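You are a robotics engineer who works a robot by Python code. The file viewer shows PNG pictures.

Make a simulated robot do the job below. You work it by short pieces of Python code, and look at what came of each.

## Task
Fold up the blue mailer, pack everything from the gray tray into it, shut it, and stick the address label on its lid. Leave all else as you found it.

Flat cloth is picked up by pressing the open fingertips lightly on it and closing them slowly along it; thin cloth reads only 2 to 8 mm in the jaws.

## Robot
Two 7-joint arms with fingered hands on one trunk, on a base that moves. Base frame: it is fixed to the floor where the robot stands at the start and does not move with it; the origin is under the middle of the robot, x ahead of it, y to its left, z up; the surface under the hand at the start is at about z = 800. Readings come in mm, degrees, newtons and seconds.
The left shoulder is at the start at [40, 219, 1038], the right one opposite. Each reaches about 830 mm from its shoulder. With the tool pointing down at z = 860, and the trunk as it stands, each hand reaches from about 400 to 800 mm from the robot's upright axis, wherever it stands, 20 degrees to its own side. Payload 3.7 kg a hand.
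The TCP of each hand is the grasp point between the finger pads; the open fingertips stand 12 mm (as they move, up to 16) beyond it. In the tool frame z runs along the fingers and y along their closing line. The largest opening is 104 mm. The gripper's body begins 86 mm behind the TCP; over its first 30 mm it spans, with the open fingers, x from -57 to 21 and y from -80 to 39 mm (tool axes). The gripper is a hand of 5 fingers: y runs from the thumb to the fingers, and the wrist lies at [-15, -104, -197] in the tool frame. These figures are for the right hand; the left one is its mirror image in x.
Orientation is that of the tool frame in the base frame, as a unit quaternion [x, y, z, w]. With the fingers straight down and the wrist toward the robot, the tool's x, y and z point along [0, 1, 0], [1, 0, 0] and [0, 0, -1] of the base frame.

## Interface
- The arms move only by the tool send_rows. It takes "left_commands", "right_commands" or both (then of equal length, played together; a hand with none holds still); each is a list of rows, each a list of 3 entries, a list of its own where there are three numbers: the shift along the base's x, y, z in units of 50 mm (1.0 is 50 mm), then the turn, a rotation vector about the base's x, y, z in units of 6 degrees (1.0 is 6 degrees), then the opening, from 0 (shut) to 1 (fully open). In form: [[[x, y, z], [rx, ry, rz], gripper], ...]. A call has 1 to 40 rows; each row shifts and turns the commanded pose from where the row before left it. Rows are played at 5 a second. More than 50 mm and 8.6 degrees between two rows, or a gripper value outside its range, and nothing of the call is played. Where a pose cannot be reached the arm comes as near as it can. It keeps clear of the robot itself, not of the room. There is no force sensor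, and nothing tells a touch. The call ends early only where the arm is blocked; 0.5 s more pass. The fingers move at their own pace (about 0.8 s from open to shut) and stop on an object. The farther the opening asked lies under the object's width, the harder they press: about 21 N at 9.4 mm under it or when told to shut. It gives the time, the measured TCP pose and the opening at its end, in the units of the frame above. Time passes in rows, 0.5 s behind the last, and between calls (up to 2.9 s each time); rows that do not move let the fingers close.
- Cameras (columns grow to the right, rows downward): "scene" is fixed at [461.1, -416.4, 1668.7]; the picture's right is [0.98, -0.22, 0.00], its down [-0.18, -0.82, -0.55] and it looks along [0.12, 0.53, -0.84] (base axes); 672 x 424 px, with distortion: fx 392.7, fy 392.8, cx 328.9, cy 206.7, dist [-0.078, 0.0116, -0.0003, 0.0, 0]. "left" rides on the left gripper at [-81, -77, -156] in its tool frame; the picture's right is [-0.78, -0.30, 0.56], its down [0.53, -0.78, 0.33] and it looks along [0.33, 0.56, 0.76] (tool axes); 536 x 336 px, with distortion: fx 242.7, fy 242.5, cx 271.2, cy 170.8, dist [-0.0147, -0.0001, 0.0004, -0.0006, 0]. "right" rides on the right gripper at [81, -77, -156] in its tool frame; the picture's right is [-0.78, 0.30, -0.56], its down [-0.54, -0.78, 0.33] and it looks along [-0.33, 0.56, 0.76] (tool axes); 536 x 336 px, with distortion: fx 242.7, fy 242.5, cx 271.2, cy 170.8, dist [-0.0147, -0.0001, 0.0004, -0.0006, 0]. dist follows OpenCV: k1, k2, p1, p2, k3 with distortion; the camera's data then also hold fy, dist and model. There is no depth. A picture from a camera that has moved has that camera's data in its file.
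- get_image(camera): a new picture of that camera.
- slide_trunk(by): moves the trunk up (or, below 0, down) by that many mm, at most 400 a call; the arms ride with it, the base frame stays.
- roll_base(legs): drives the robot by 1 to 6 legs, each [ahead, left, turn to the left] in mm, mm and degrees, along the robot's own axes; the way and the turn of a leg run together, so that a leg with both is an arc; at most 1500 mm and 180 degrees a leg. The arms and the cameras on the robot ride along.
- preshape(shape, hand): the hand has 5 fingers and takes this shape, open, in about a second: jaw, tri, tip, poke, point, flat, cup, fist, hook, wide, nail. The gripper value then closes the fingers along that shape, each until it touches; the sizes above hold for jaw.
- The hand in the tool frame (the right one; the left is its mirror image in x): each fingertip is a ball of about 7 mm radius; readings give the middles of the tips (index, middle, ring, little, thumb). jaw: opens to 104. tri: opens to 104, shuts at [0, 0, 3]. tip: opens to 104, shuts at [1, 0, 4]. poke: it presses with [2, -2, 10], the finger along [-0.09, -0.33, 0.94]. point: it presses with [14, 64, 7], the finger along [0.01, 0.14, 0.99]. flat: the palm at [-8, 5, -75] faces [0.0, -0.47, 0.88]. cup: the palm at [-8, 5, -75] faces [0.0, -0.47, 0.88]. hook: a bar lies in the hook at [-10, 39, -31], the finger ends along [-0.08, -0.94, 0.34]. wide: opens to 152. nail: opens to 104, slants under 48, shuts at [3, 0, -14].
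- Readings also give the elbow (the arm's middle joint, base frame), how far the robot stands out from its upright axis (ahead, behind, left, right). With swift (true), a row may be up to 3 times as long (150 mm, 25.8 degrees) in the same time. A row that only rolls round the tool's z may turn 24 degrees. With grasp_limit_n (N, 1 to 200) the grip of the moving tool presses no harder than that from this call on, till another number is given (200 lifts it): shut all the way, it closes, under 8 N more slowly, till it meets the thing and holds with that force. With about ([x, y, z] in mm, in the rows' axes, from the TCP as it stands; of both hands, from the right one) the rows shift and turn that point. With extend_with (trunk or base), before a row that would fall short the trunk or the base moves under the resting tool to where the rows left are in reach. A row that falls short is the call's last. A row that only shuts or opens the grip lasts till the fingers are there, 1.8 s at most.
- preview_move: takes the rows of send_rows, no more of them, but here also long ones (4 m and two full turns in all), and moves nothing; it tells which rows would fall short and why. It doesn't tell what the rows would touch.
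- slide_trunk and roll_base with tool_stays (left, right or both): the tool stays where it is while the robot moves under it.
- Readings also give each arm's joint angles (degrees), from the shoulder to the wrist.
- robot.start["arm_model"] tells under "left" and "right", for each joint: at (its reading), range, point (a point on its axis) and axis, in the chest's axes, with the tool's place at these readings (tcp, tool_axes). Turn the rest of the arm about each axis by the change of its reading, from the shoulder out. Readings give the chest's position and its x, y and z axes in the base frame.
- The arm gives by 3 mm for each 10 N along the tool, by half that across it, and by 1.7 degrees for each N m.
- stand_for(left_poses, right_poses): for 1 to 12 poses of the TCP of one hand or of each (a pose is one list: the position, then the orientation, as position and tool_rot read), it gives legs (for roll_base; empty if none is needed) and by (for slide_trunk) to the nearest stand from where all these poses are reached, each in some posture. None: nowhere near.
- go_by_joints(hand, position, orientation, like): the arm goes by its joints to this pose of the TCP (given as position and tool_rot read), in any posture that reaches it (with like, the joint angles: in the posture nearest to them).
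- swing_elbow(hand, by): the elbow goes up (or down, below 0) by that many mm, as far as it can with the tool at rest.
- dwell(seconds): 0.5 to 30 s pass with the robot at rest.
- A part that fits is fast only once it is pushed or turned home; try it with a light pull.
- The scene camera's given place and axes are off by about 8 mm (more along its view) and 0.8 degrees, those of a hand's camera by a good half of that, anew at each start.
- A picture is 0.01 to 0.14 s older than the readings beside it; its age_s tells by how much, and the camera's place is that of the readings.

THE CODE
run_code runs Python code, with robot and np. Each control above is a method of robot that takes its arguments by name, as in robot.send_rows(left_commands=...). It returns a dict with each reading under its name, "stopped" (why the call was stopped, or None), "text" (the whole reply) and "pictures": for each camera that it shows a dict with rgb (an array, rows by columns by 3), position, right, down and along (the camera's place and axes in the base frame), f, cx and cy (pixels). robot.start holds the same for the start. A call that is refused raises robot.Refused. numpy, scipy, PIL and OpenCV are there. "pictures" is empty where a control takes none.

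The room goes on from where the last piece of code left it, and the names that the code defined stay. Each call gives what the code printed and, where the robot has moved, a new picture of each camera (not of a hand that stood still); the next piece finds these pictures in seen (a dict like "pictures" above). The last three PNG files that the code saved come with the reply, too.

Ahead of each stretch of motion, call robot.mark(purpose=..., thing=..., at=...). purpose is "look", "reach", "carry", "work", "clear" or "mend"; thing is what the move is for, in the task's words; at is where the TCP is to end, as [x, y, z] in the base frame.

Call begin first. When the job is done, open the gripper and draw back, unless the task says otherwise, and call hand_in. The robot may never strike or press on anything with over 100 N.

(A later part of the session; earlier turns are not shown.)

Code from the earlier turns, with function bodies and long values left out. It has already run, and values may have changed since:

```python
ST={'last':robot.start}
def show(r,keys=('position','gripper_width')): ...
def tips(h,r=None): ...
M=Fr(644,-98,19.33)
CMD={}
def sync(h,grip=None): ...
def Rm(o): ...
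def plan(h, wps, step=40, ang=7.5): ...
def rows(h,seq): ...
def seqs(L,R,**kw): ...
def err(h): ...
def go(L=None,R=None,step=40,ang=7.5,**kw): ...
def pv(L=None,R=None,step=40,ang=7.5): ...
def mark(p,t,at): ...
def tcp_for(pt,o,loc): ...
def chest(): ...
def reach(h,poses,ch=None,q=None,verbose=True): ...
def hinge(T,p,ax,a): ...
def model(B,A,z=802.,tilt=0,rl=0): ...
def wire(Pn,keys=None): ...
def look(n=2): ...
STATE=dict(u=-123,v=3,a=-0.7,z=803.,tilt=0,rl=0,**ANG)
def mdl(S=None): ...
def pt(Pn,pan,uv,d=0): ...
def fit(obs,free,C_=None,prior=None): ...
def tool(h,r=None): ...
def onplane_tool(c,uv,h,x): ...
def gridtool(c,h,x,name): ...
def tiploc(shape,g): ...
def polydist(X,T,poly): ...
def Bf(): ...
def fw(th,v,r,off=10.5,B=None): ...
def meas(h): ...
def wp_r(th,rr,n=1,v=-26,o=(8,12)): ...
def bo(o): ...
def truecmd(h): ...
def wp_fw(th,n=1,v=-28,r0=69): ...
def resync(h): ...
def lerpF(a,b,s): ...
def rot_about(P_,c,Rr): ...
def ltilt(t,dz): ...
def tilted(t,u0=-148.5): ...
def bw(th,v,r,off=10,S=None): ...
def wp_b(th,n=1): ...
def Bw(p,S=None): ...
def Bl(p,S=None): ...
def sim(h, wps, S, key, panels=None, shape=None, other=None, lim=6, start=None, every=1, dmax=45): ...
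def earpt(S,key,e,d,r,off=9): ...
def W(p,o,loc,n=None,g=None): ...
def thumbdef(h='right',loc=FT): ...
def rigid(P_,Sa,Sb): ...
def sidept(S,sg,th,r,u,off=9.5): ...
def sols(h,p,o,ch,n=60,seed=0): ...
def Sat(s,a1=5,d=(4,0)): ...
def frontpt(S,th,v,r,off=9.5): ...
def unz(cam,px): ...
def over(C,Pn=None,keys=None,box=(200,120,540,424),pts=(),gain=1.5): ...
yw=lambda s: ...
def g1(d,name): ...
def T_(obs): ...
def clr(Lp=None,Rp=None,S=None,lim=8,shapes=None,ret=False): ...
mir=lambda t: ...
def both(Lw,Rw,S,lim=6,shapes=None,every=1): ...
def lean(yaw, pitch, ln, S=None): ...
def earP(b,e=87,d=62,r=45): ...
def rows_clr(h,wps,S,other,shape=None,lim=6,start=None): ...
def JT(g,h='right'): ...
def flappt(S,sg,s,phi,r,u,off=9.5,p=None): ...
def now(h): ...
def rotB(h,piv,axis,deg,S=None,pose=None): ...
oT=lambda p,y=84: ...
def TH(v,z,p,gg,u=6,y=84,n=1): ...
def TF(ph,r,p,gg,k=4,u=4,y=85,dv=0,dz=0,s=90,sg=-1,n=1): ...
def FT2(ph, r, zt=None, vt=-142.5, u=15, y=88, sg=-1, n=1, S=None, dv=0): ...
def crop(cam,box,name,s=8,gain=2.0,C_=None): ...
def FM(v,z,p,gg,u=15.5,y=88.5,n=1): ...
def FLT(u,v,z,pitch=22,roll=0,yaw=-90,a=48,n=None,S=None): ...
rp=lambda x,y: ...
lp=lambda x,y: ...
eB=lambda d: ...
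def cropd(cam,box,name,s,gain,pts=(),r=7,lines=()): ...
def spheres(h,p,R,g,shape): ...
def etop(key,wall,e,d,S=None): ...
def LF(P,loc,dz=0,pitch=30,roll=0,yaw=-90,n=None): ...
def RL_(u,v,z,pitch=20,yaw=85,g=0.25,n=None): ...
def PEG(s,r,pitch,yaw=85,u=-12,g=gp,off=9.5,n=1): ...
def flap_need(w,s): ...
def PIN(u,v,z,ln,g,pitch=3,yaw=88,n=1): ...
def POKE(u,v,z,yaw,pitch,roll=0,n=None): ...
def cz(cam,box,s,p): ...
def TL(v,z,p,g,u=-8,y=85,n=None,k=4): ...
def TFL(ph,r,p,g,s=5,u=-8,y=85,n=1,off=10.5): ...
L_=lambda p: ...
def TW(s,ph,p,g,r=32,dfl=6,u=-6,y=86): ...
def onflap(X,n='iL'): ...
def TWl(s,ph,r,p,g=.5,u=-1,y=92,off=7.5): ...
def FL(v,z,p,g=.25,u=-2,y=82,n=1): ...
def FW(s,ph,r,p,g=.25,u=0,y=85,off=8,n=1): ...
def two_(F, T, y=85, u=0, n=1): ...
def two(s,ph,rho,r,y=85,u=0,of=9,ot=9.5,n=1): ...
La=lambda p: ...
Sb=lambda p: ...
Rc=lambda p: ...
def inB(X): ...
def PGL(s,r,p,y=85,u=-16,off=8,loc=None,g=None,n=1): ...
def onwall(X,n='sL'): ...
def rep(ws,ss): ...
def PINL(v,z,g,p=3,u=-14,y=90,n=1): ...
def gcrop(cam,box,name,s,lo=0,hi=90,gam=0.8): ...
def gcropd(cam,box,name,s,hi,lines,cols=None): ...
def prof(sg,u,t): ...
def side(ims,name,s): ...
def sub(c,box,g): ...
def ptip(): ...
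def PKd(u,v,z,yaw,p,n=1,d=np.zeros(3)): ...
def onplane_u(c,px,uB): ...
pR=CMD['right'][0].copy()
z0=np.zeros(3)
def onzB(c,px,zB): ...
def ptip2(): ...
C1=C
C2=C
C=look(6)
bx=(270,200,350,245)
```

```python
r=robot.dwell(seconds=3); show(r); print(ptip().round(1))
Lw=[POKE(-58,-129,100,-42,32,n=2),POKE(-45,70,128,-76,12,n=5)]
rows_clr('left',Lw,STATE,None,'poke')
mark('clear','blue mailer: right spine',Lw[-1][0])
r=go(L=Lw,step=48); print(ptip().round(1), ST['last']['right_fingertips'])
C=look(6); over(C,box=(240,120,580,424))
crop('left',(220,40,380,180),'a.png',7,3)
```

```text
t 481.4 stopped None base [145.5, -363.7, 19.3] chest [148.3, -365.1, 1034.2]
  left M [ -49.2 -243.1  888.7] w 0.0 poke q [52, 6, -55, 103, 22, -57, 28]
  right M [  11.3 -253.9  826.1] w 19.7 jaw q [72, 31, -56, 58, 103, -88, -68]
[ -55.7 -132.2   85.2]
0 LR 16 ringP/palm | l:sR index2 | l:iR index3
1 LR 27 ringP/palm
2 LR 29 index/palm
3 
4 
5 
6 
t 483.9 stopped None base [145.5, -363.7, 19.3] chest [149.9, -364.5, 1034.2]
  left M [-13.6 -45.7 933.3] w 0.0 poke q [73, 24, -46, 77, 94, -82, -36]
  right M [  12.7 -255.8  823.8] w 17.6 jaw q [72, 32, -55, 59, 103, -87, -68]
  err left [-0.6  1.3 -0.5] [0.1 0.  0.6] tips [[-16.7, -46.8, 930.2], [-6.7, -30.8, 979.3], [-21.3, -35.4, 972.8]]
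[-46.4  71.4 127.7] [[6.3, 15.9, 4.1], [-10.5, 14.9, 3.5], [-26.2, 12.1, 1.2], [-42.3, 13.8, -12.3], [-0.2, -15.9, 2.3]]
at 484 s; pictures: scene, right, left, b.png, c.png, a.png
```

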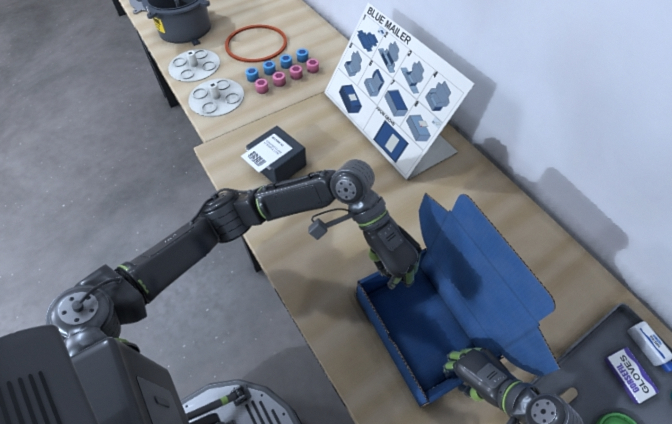

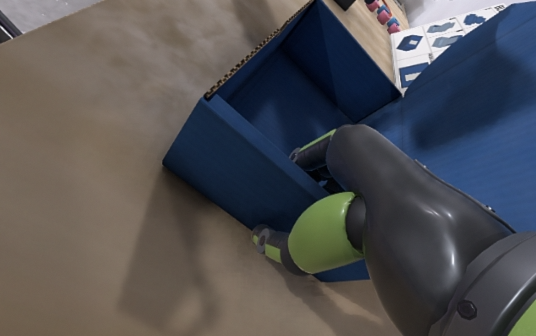

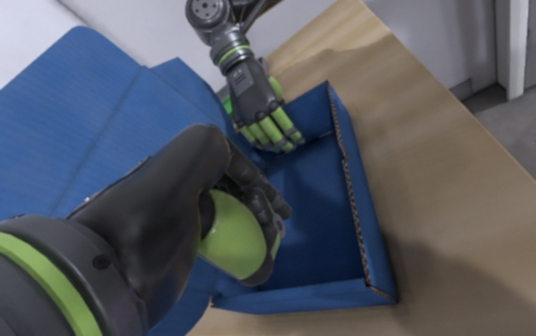

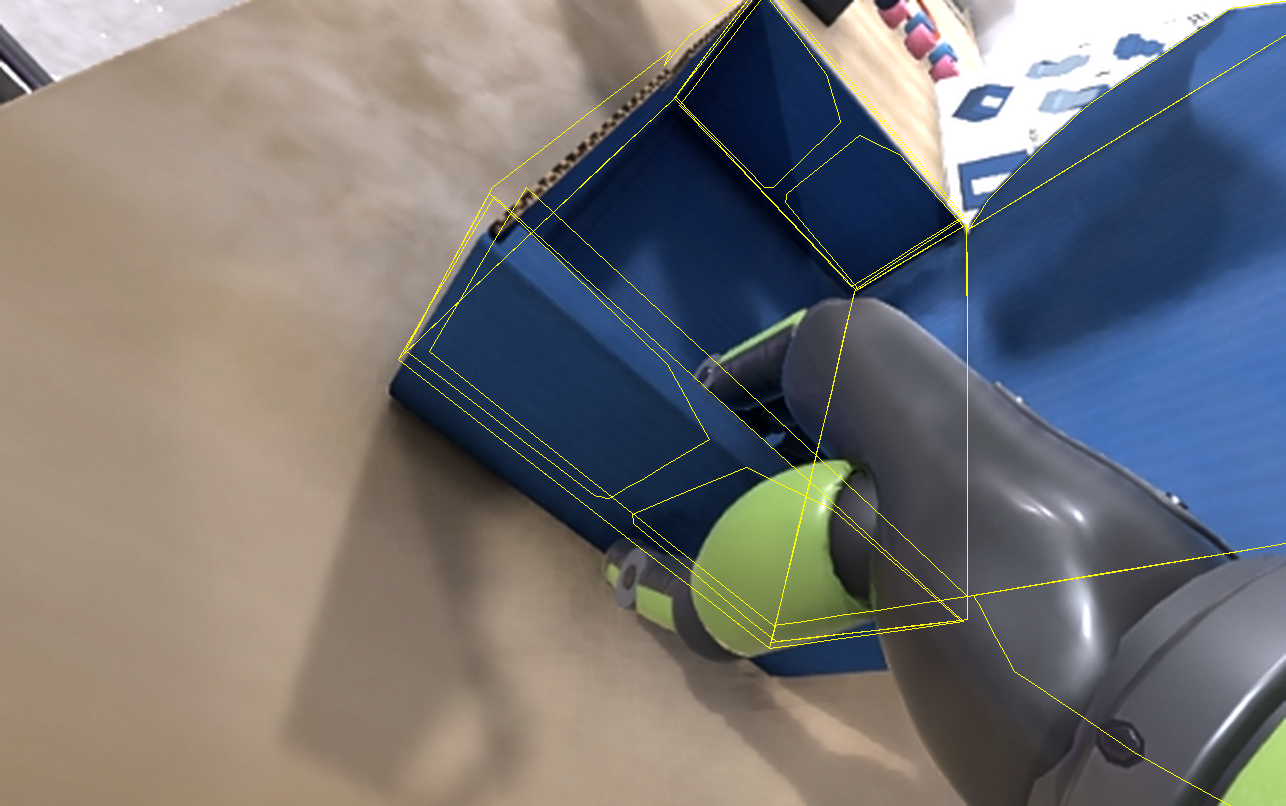

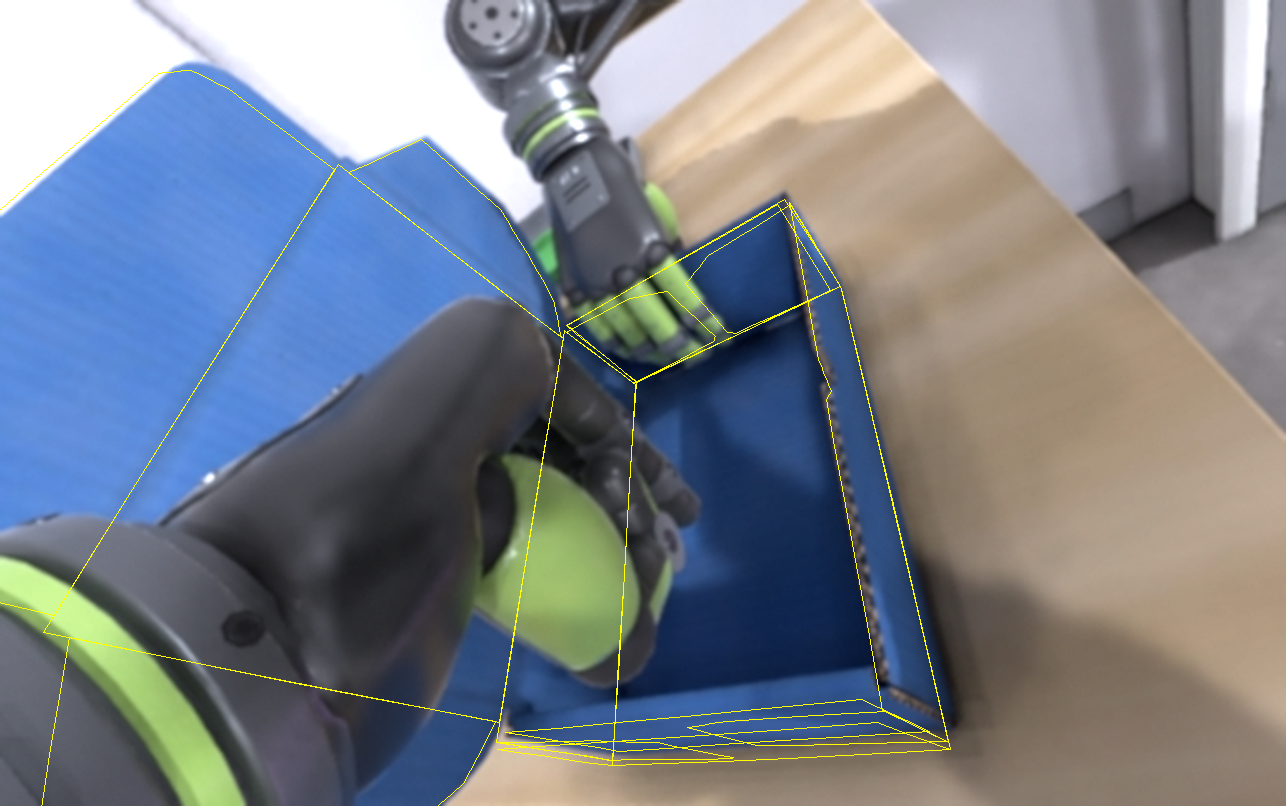

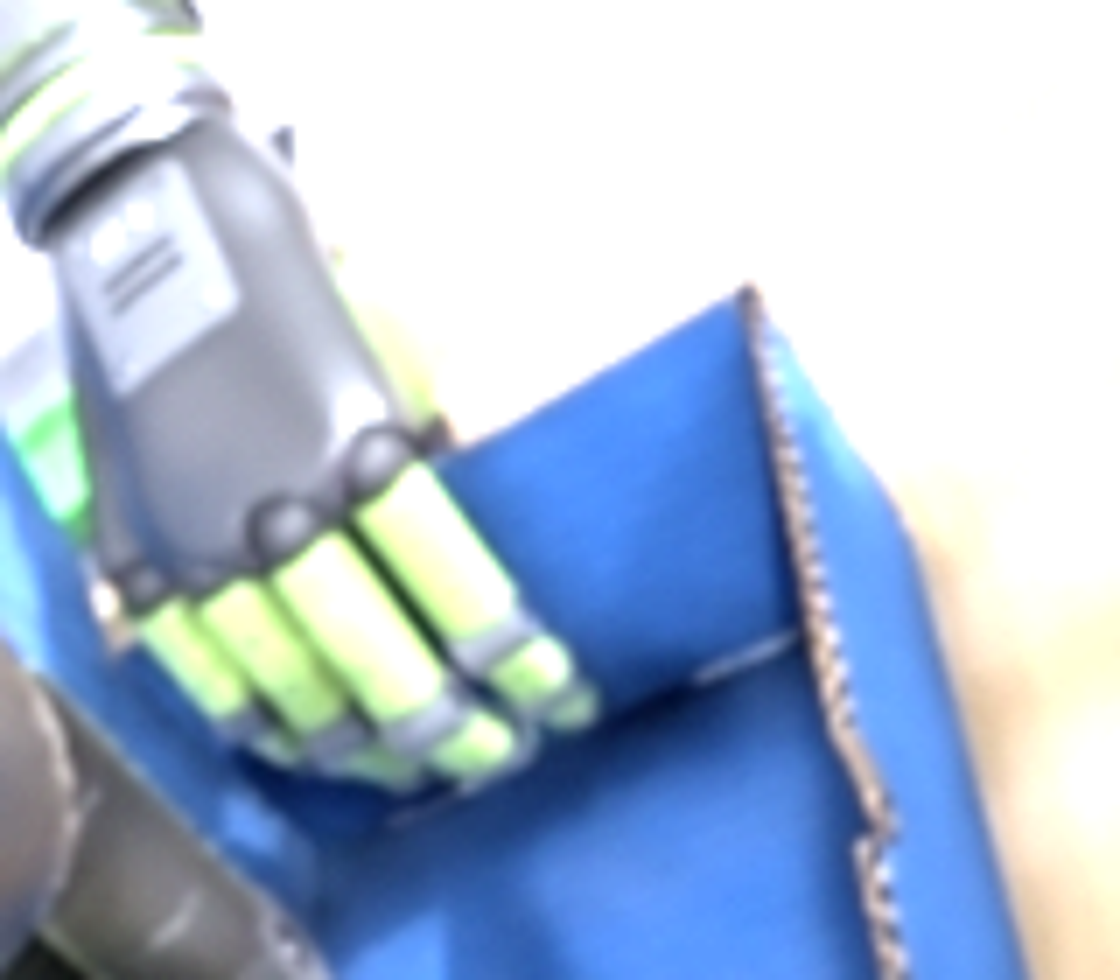

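```python
fit([('right','f',(-163,-129),(497,230)),('left','f',(-163,-129),(788,200)),('left','f',(-163,129),(882,683)),('left','base',(-85.5,131.5),(955,722)),('right','b',(163,125),(968,232)),('left','b',(163,125),(506,712)),('left','lid',(330,-121),(344,160)),('right','base',(-85.5,-131.5),(392,390))],['u','v','a'])
print(Bl(M.l(tips('right'))).round(1), Bl(CMD['right'][0]))
Lw=[PINL(125,120,.36,8,u=-20,y=84,n=2),PINL(128.5,70,.36,3,u=-8,y=90,n=2),PINL(128.5,20,.36,3,u=-8,y=90,n=2)]
x=reach('left',[(w[0],w[1]) for w in Lw])
rows_clr('left',Lw,STATE,None,'jaw')
for z in (18,13,11):
    clr(None,(Bw([2,-128.5,z]),(STATE['a']+92,3),0.1),STATE,5)
x=reach('right',[(Bw([2,-140,12]),(STATE['a']+92,3))])
```

```text
{'u': 23.2, 'v': -130.1, 'a': -4.5} res [4.5 4.1 3.3 3.1 1.7 3.7 3.8 0.6]
[[  -8.7 -110.7   18.7]
 [   8.1 -109.9   19.1]
 [  24.1 -111.1   21.1]
 [  40.1 -108.9   34.6]
 [   1.3 -141.7   17.6]] [  -2.07361348 -125.14919373   23.36370162]
left [13, -4, 922] (-88.48269252467713, 8) [79, 22, -49, 61, 99, -89, -52] ok 0 0 elb [-222, 239, 989] wr [25, 127, 1103]
left [25, -1, 872] (-94.48269252467713, 3) [79, 18, -54, 51, 98, -91, -64] ok 0 0 elb [-214, 216, 987] wr [49, 112, 1064]
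left [25, -1, 822] (-94.48269252467713, 3) [74, 18, -55, 52, 96, -87, -67] ok 0 0 elb [-220, 217, 962] wr [49, 112, 1014]
0 
1 
2 
3 
4 
5 
LR 146 middleP/middleP | r:eFR thumb5 | r:eBR thumb2 | r:sR thumb-1 | r:iR index-1,middle-0,ring1,little3
LR 148 middleP/middleP | r:table 4 thumb | r:base index4,middle4 | r:eFR thumb4 | r:eBR thumb2 | r:sR thumb-1 | r:iR index-1,middle-0,ring1,little2,palm4
LR 149 middleP/middleP | r:table 2 thumb | r:base index2,middle2 | r:eFR thumb4 | r:eBR thumb2 | r:sR thumb-1 | r:iR index-1,middle-0,ring1,little2,palm3
right [14, -270, 814] (87.51730747532287, 3) [70, 33, -54, 61, 100, -85, -65] ok 0 0 elb [-252, -467, 952] wr [24, -385, 1006]
at 484 s; pictures: none, as the robot has not moved
```

```python
STATE['v']=-131
r=robot.preshape(shape='jaw',hand='left'); CMD['left'][2]=1.0; ST['last']=r
Lw=[PINL(126,118,.4,7,u=-20,y=85,n=3),PINL(128.5,98,.38,3,u=-8,y=90,n=1),PINL(128.5,58,.38,3,u=-8,y=90,n=1),PINL(128.5,18,.38,3,u=-8,y=90,n=2)]
Rw=[(CMD['right'][0],CMD['right'][1],.27,2),(Bw([1,-126.5,13.5]),(STATE['a']+93,3),.27,5)]
mark('mend','blue mailer: right side flap',Rw[-1][0])
r=go(L=Lw,R=Rw,step=45,grasp_limit_n=200)
print(Bl(M.l(tips('left'))).round(1)); print(Bl(M.l(tips('right'))).round(1))
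C=look(4); over(C,box=(240,120,580,424))
crop('left',(120,0,300,130),'a.png',7,2.5)
```

```text
t 487.2 stopped None base [145.5, -363.7, 19.3] chest [150.0, -364.3, 1034.1]
  left M [ 2.340e+01 -5.000e-01  8.211e+02] w 38.3 jaw q [72, 18, -52, 53, 93, -88, -65]
  right M [  15.4 -258.5  815.3] w 27.2 jaw q [72, 32, -56, 61, 101, -85, -65]
  err left [-1.9  1.8  0.6] [-0.  -0.1  0.4] tips [[15.9, -26.9, 819.1], [32.1, -27.6, 818.3], [25.3, 27.7, 816.5]]
  err right [ 1.1 -1.3 -0.7] [-0.2  0.2  0.6] tips [[9.7, -236.5, 812.2], [26.8, -236.9, 812.3], [14.2, -280.6, 811.0]]
[[-15.4 103.2  16.6]
 [  0.8 103.8  15.8]
 [ 18.5 103.   19.7]
 [ 32.1 103.1  32.4]
 [-10.3 158.4  14. ]]
[[  -5.1 -106.2    9.7]
 [  11.9 -105.3    9.8]
 [  27.1 -103.6   13.5]
 [  42.3 -102.6   26.2]
 [   2.8 -149.8    8.5]]
at 487 s; pictures: scene, right, left, b.png, c.png, a.png
```

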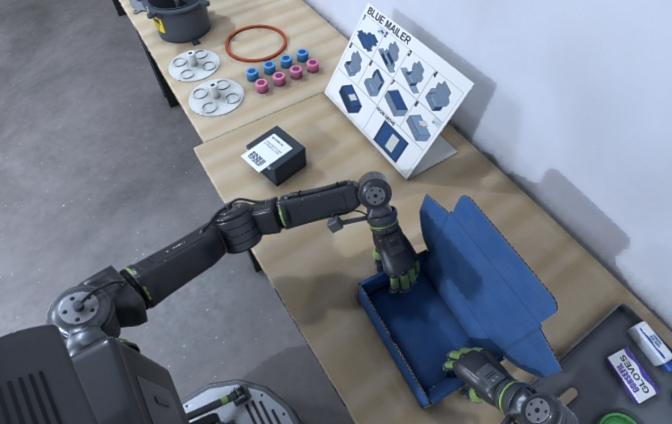

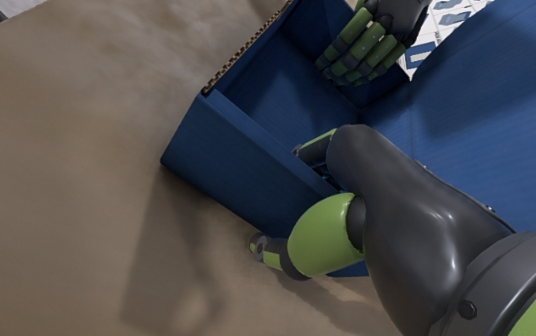

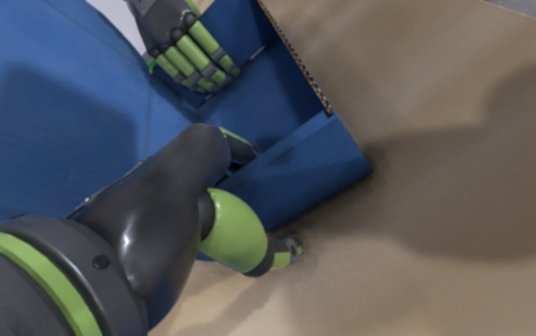

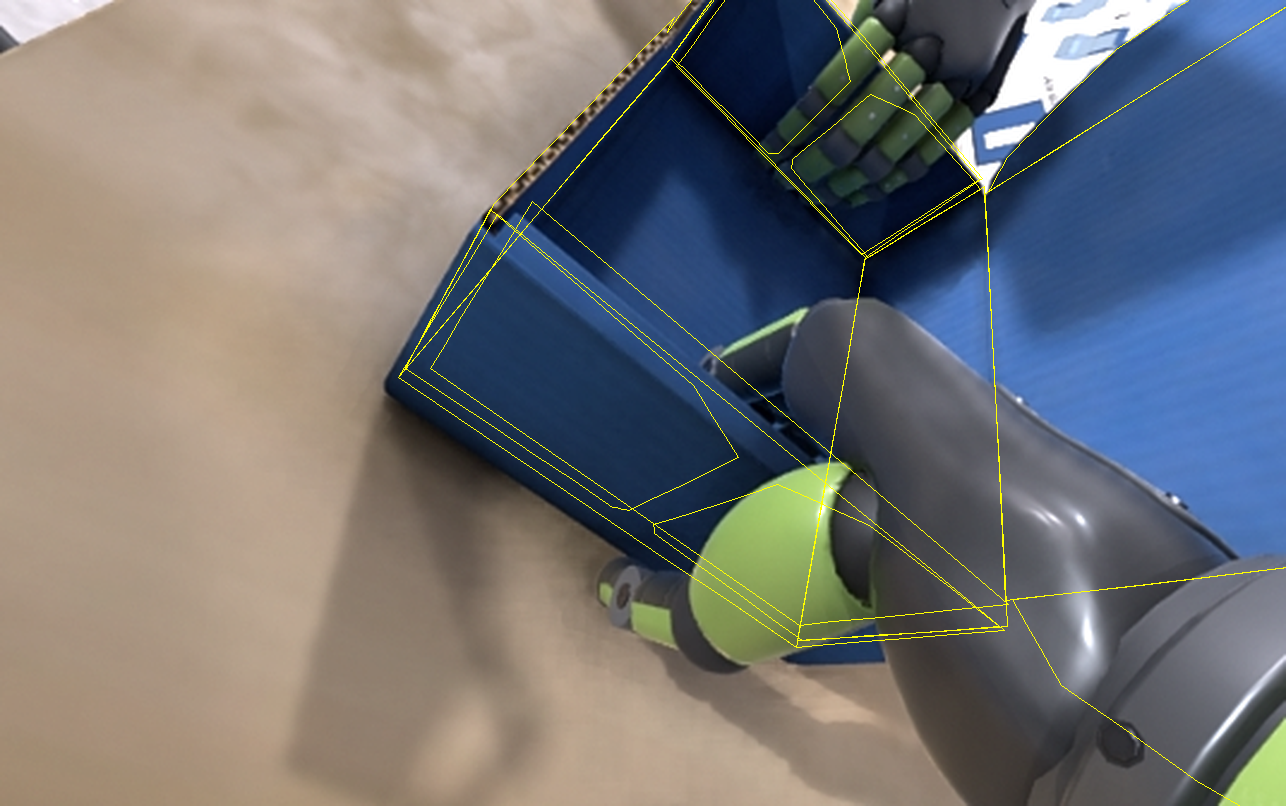

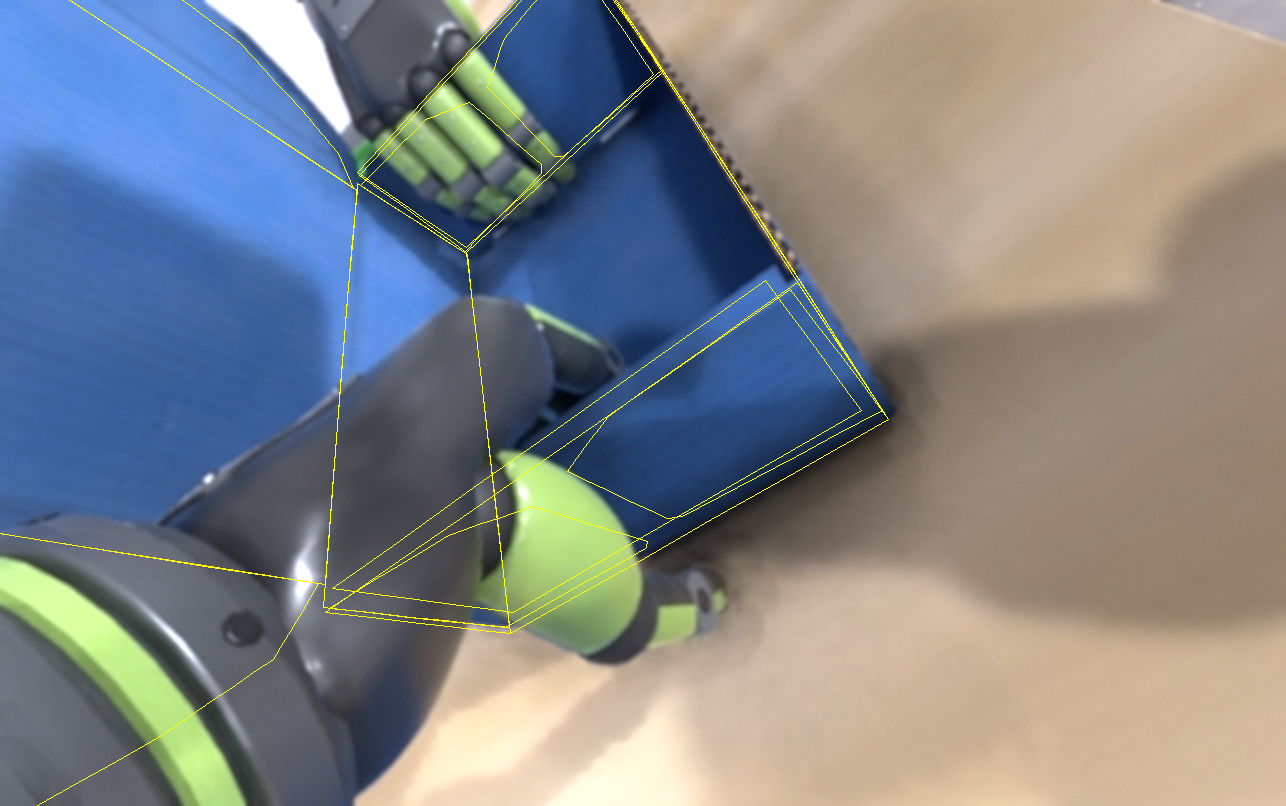

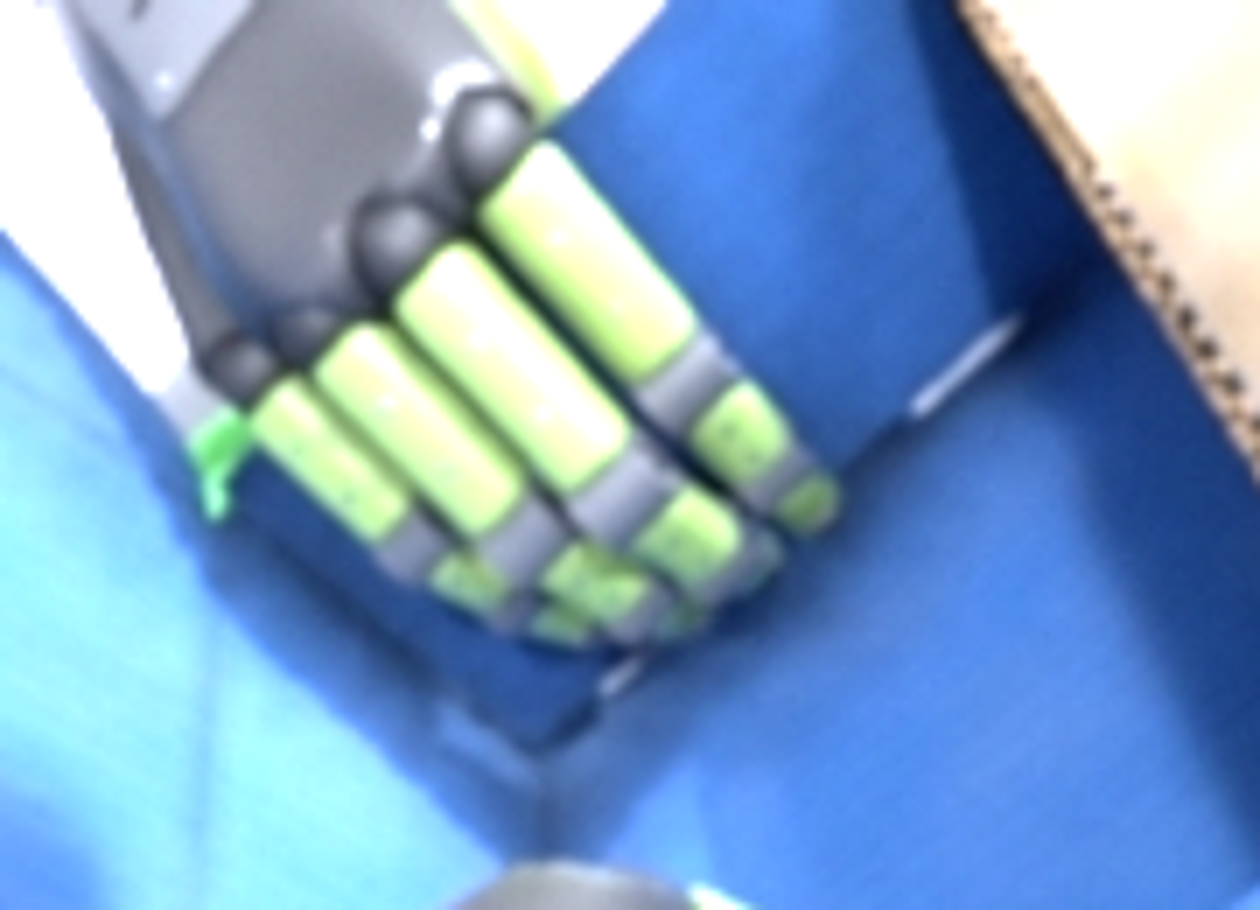

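```python
Ca=C
r=go(R=[(None,None,0.0,1),(None,None,0.0,1)],grasp_limit_n=200)
print(Bl(M.l(tips('right'))).round(1))
C=look(6)
fit([('left','sL',(-85.5,210),(1,1))][:0]+[('right','b',(163,125),(987,190))],[]) if 0 else None
over(C,box=(240,120,580,424))
crop('left',(120,0,300,130),'a.png',7,2.5)
```

```text
t 489.1 stopped None base [145.5, -363.7, 19.3] chest [150.1, -364.4, 1034.1]
  left M [ 2.350e+01 -5.000e-01  8.213e+02] w 38.3 jaw q [72, 18, -52, 53, 93, -88, -65]
  right M [  14.5 -257.2  816.3] w 11.0 jaw q [71, 32, -56, 61, 101, -85, -65]
  err right [ 0.2 -0.   0.3] [-0.   0.3  0.7] tips [[8.2, -244.1, 813.9], [24.9, -245.1, 813.8], [13.3, -262.3, 814.4]]
[[  -6.1 -113.9   11.4]
 [  10.7 -113.6   11.3]
 [  27.4 -112.7   15.1]
 [  42.4 -113.2   27. ]
 [   0.4 -131.7   11.9]]
at 489 s; pictures: scene, right, b.png, c.png, a.png
```

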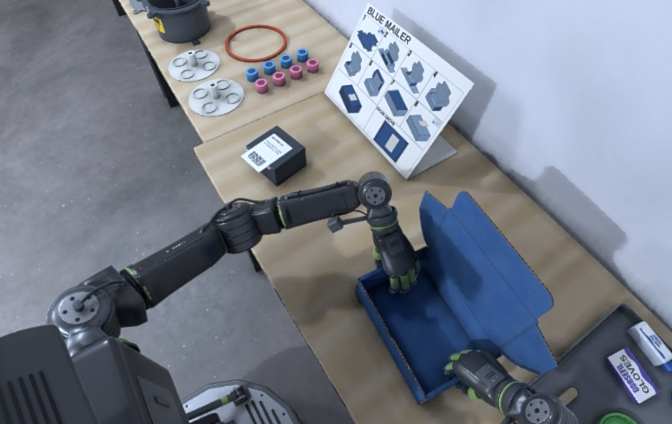

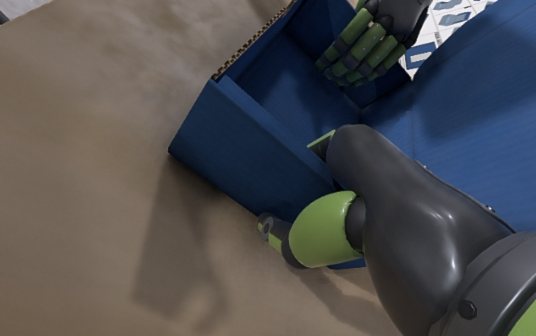

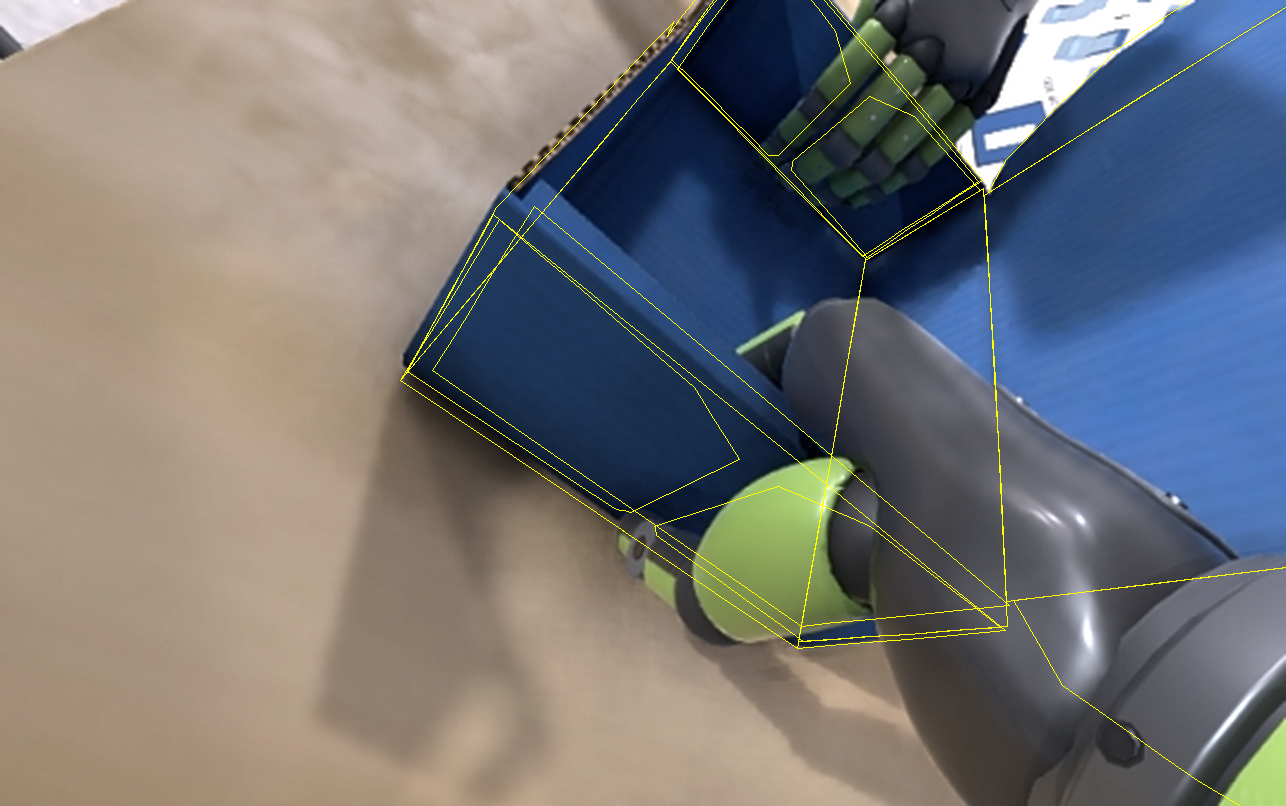

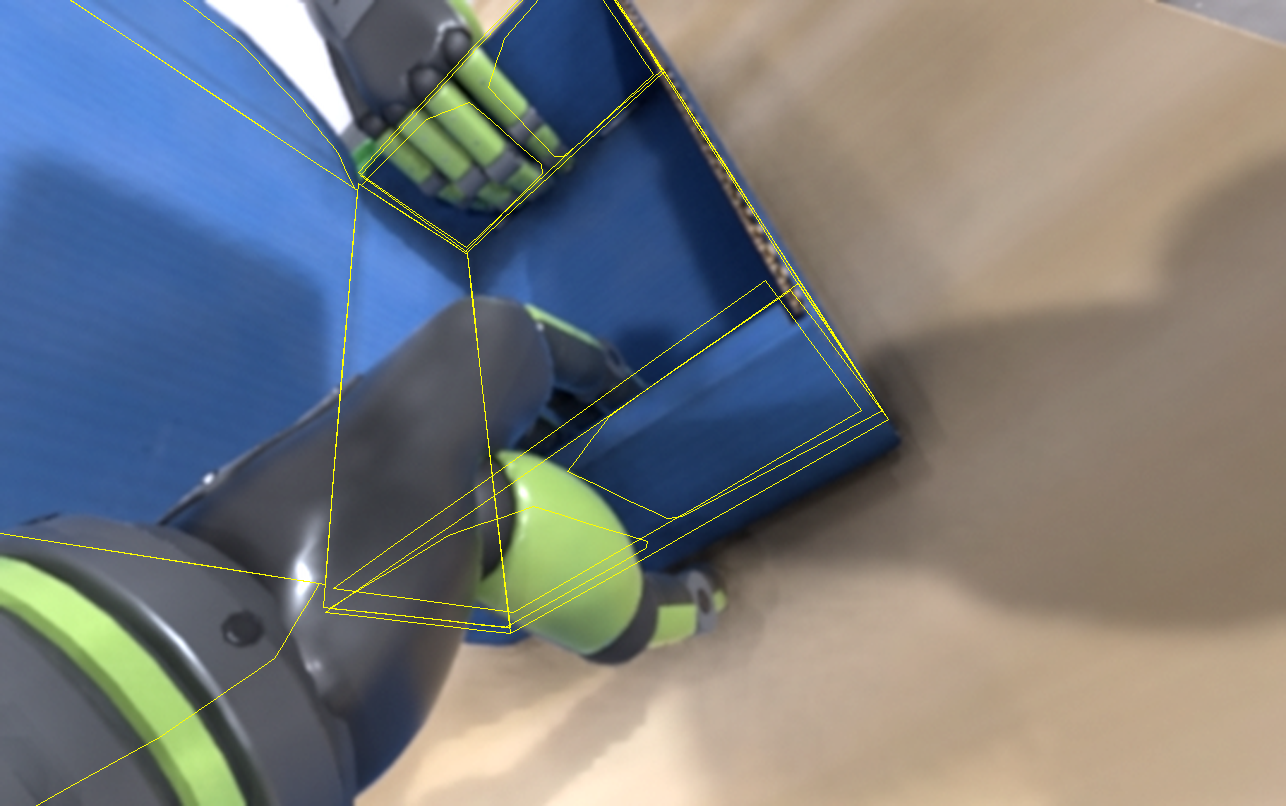

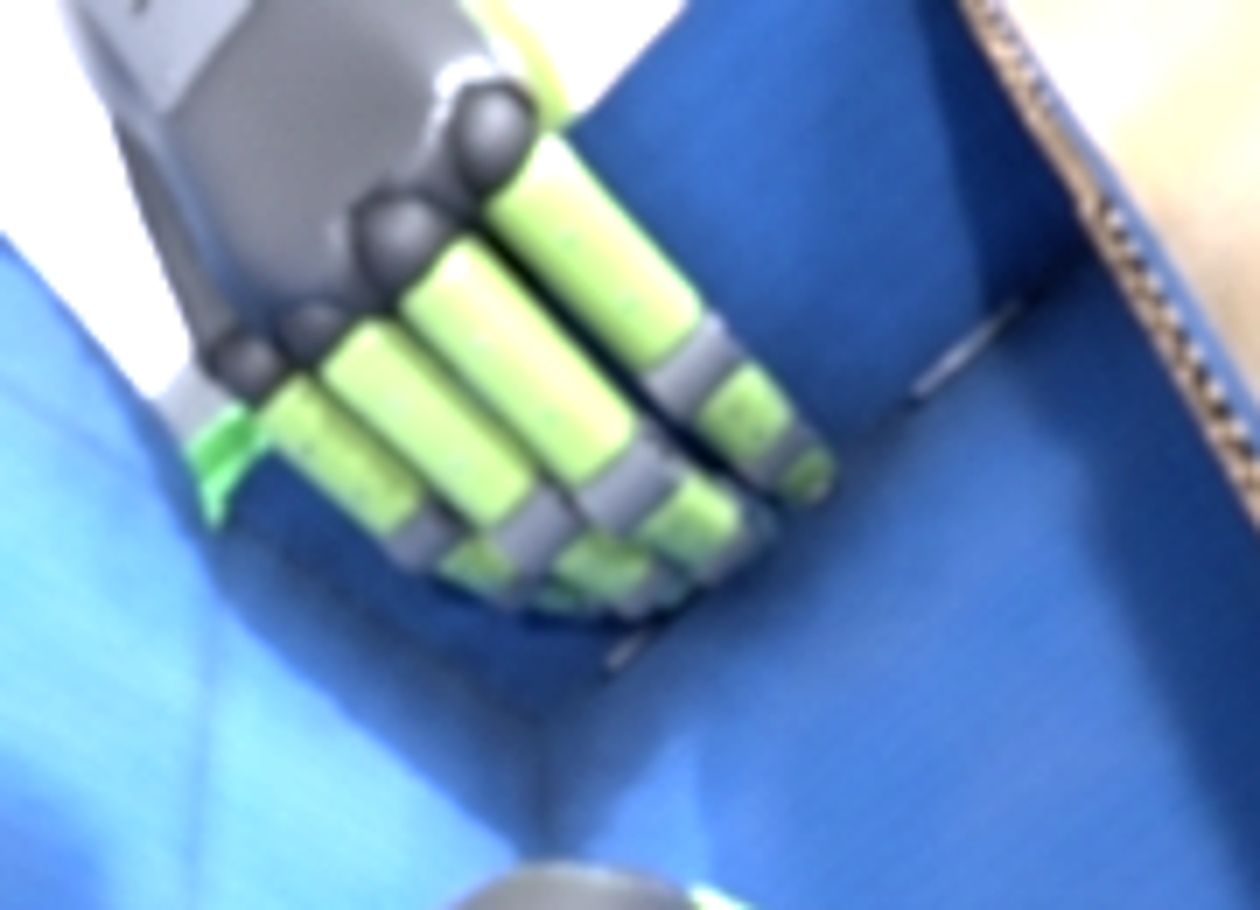

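```python
STATE.update(u=21.5,v=-125.5,a=-4.3)
r=go(L=[PINL(129,14.5,.2,3,u=-6,y=90,n=1),PINL(129,14.5,0,3,u=-6,y=90,n=2)],grasp_limit_n=200)
def st():
    for h in ('left','right'):
        T=Bl(M.l(tips(h))); print(h,'tips v',T[:,1].round(1),'z',T[:,2].round(1),'gap',round(abs(T[:2,1].mean()-T[4,1]),1),'err',err(h)[0])
st()
C=look(6); C1=C
crop('left',(120,0,300,130),'a.png',7,2.5)
crop('right',(270,0,430,130),'b.png',7,4)
```

```text
t 490.8 stopped None base [145.5, -363.7, 19.3] chest [150.2, -364.4, 1034.1]
  left M [ 24.3   5.2 817.3] w 11.5 jaw q [72, 19, -52, 53, 93, -88, -66]
  right M [  14.6 -257.   816.2] w 9.3 jaw q [71, 32, -56, 61, 101, -85, -65]
  err left [-0.9  1.6  0.3] [-0.1  0.2  0.3] tips [[18.1, -4.6, 814.5], [33.4, -7.7, 815.0], [24.1, 13.5, 815.8]]
left tips v [120.3 118.4 118.7 119.8 138.8] z [12.  12.5 16.1 26.9 13.3] gap 19.5 err [-0.9  1.6  0.3]
right tips v [-118.5 -118.9 -118.1 -118.6 -137.4] z [11.2 11.2 15.  27.  11. ] gap 18.7 err [0.4 0.2 0.2]
at 491 s; pictures: scene, left, a.png, b.png
```

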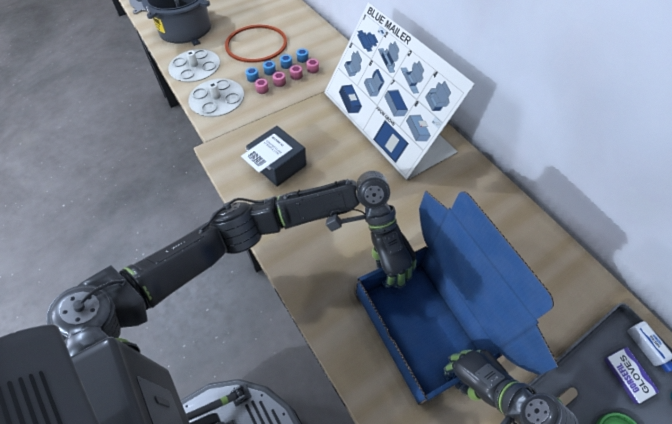

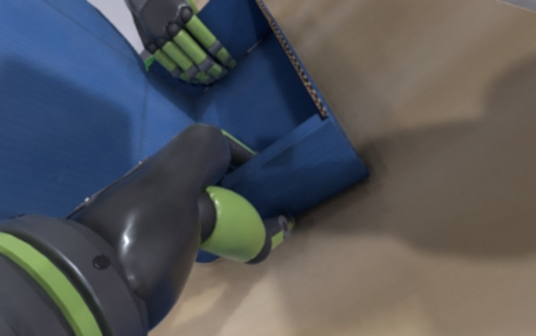

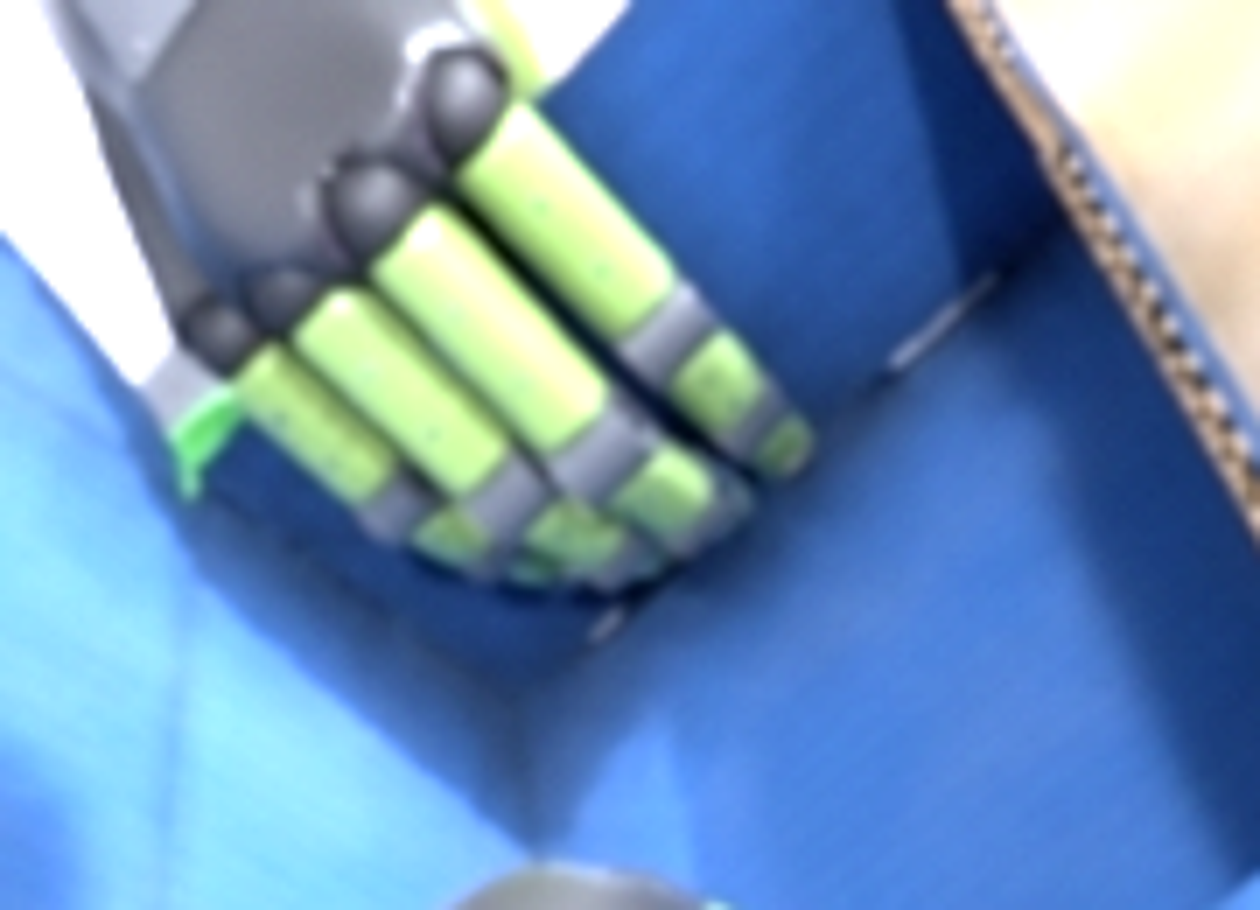

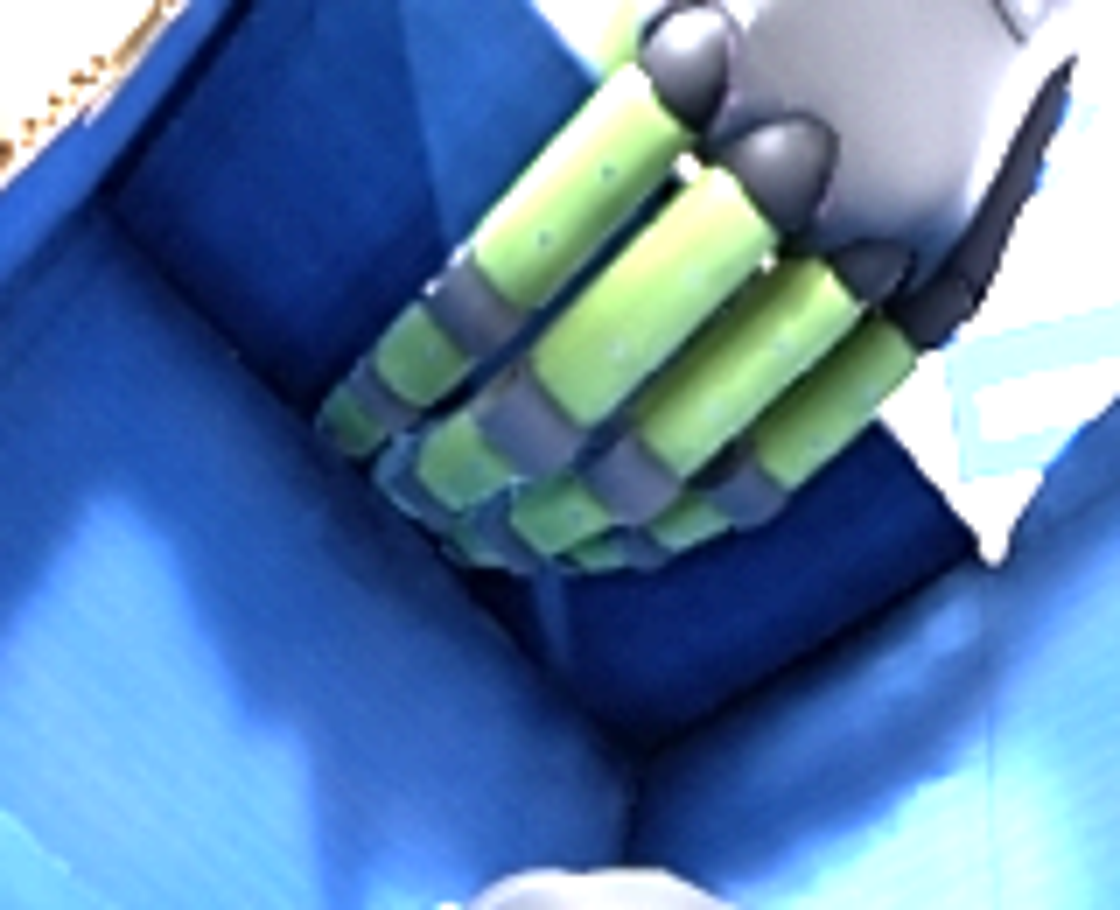

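```python
for ln in (0,18,25,-12):
  for p in (8,15):
    for z in (24,18):
        w=(Bw([0 if ln>=0 else -18,-127,z]),lean(90,p,ln),0.15)
        print(ln,p,z,end=': '); clr(None,w,STATE,4)
x=reach('right',[(Bw([0,-127,20]),lean(90,14,20))])
```

```text
0 8 24: LR 161 middleP/middleP | r:eFR thumb4 | r:sR thumb0 | r:iR index4,middle4,little4
0 8 18: LR 160 middleP/middleP | r:eFR thumb4 | r:eBR thumb4 | r:sR thumb0 | r:iR index4,middle4,little4
0 15 24: LR 166 middleP/middleP | r:eFR thumb3 | r:eBR thumb3 | r:sR thumb-1 | r:iR indexP4,index4,middle4,ring4,little2
0 15 18: LR 166 middleP/middleP | r:eFR thumb3 | r:eBR thumb3 | r:sR thumb-1 | r:iR indexP3,index4,middle4,ring4,littleP3,little2
18 8 24: LR 161 middleP/middleP | r:eBR thumb3 | r:sR thumb0 | r:iR index4,middle4,little4
18 8 18: LR 160 middleP/middleP | r:eBR thumb3 | r:sR thumb0 | r:iR index4,middle4,little4,palm3
18 15 24: LR 167 middleP/middleP | r:eBR thumb3 | r:sR thumb-1 | r:iR indexP3,index4,middle4,ring4,little2
18 15 18: LR 166 middleP/middleP | r:eBR thumb2 | r:sR thumb-1 | r:iR indexP2,index4,middle4,ring4,little2,palm1
25 8 24: LR 161 middleP/middleP | r:eBR thumb3 | r:sR thumb0 | r:iR index4,middle4,little4
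25 8 18: LR 161 middleP/middleP | r:eBR thumb3 | r:sR thumb0 | r:iR index4,middle4,little4,palm-1
25 15 24: LR 167 middleP/middleP | r:eBR thumb2 | r:sR thumb-1 | r:iR indexP2,index4,middle4,ring4,little2,palm3
25 15 18: LR 166 middleP/middleP | r:eBR thumb2 | r:sR thumb-1,palm2 | r:iR indexP1,index4,middle4,ring4,little2,palm-3
-12 8 24: LR 160 middleP/middleP | r:eFR thumb3 | r:sR thumb0 | r:iR index4,middle4,little4
-12 8 18: LR 160 middleP/middleP | r:eFR thumb3 | r:sR thumb0 | r:iR index4,middle4,little4,palm-1
-12 15 24: LR 166 middleP/middleP | r:eFR thumb2 | r:sR thumb-1 | r:iR indexP4,index4,middle4,ring4,littleP1,little2,palm3
-12 15 18: LR 165 middleP/middleP | r:eFR thumb2 | r:sR thumb-1,palm2 | r:iR indexP3,index4,middle4,ring4,littleP-1,little2,palm-3
right [12, -252, 822]  [57, 43, -45, 83, 100, -66, -71] ok 0 0 elb [-303, -511, 912] wr [-42, -398, 984]
at 491 s; pictures: none, as the robot has not moved
```

```python
def RP(z,g,v=-128,u=4,ln=24,p=14,n=1): return (Bw([u,v,z]),lean(90,p,ln),g,n)
mark('mend','blue mailer: right spine',RP(18,0)[0])
r=go(R=[(None,None,.18,1),RP(27,.17,n=5)],grasp_limit_n=200); st()
r=go(R=[RP(21,.17)]); st()
r=go(R=[RP(17,.17)]); st()
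C=look(6)
crop('left',(120,0,300,130),'a.png',7,2.5)
crop('right',(170,50,370,230),'b.png',5,2.5)
```

```text
t 493.1 stopped None base [145.5, -363.8, 19.3] chest [150.0, -363.9, 1033.5]
  left M [ 24.3   5.  817.4] w 10.8 jaw q [72, 19, -52, 53, 93, -88, -66]
  right M [  17.5 -252.9  827.9] w 16.5 jaw q [58, 45, -48, 84, 101, -63, -74]
  err right [ 1.6  0.5 -1.6] [-0.2  0.3  0.7] tips [[12.6, -237.2, 824.7], [28.5, -238.5, 832.6], [17.6, -264.6, 823.2]]
left tips v [120.2 119.1 119.6 119.3 138.7] z [12.  12.  15.1 27.8 13.4] gap 19.1 err [-0.9  1.4  0.4]
right tips v [-112.1 -112.2 -113.3 -114.3 -139. ] z [22.2 30.1 39.8 57.1 20.7] gap 26.9 err [ 1.6  0.5 -1.6]
t 493.8 stopped None base [145.5, -363.8, 19.3] chest [150.3, -363.8, 1033.5]
  left M [ 24.4   5.2 817.1] w 10.7 jaw q [72, 19, -52, 53, 93, -88, -66]
  right M [  16.3 -253.7  823.5] w 16.4 jaw q [58, 45, -48, 84, 101, -62, -74]
  err right [ 0.4 -0.3  0. ] [-0.1  0.4  0.7] tips [[11.5, -238.0, 820.4], [27.4, -239.3, 828.2], [17.2, -265.3, 818.2]]
left tips v [120.4 119.3 119.7 119.5 138.9] z [11.7 11.6 14.7 27.3 13.1] gap 19.1 err [-0.8  1.6  0.1]
right tips v [-112.9 -113.  -114.2 -116.1 -139.7] z [17.9 25.7 35.4 51.7 15.7] gap 26.7 err [ 0.4 -0.3  0. ]
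t 494.5 stopped None base [145.5, -363.8, 19.3] chest [149.9, -363.9, 1033.5]
  left M [ 24.2   5.3 817.1] w 10.7 jaw q [72, 19, -52, 53, 93, -88, -66]
  right M [  16.4 -252.8  820.3] w 16.9 jaw q [57, 45, -48, 84, 101, -62, -74]
  err right [0.5 0.7 0.8] [-0.2  0.3  0.7] tips [[10.9, -237.8, 818.3], [27.4, -238.3, 825.0], [17.3, -262.7, 816.2]]
left tips v [120.4 119.3 119.8 119.5 138.9] z [11.7 11.6 14.7 27.3 13.1] gap 19.1 err [-1.   1.7  0.1]
right tips v [-112.8 -112.1 -114.  -115.1 -137.1] z [15.8 22.5 32.3 48.5 13.7] gap 24.7 err [0.5 0.7 0.8]
at 494 s; pictures: scene, right, a.png, b.png
```

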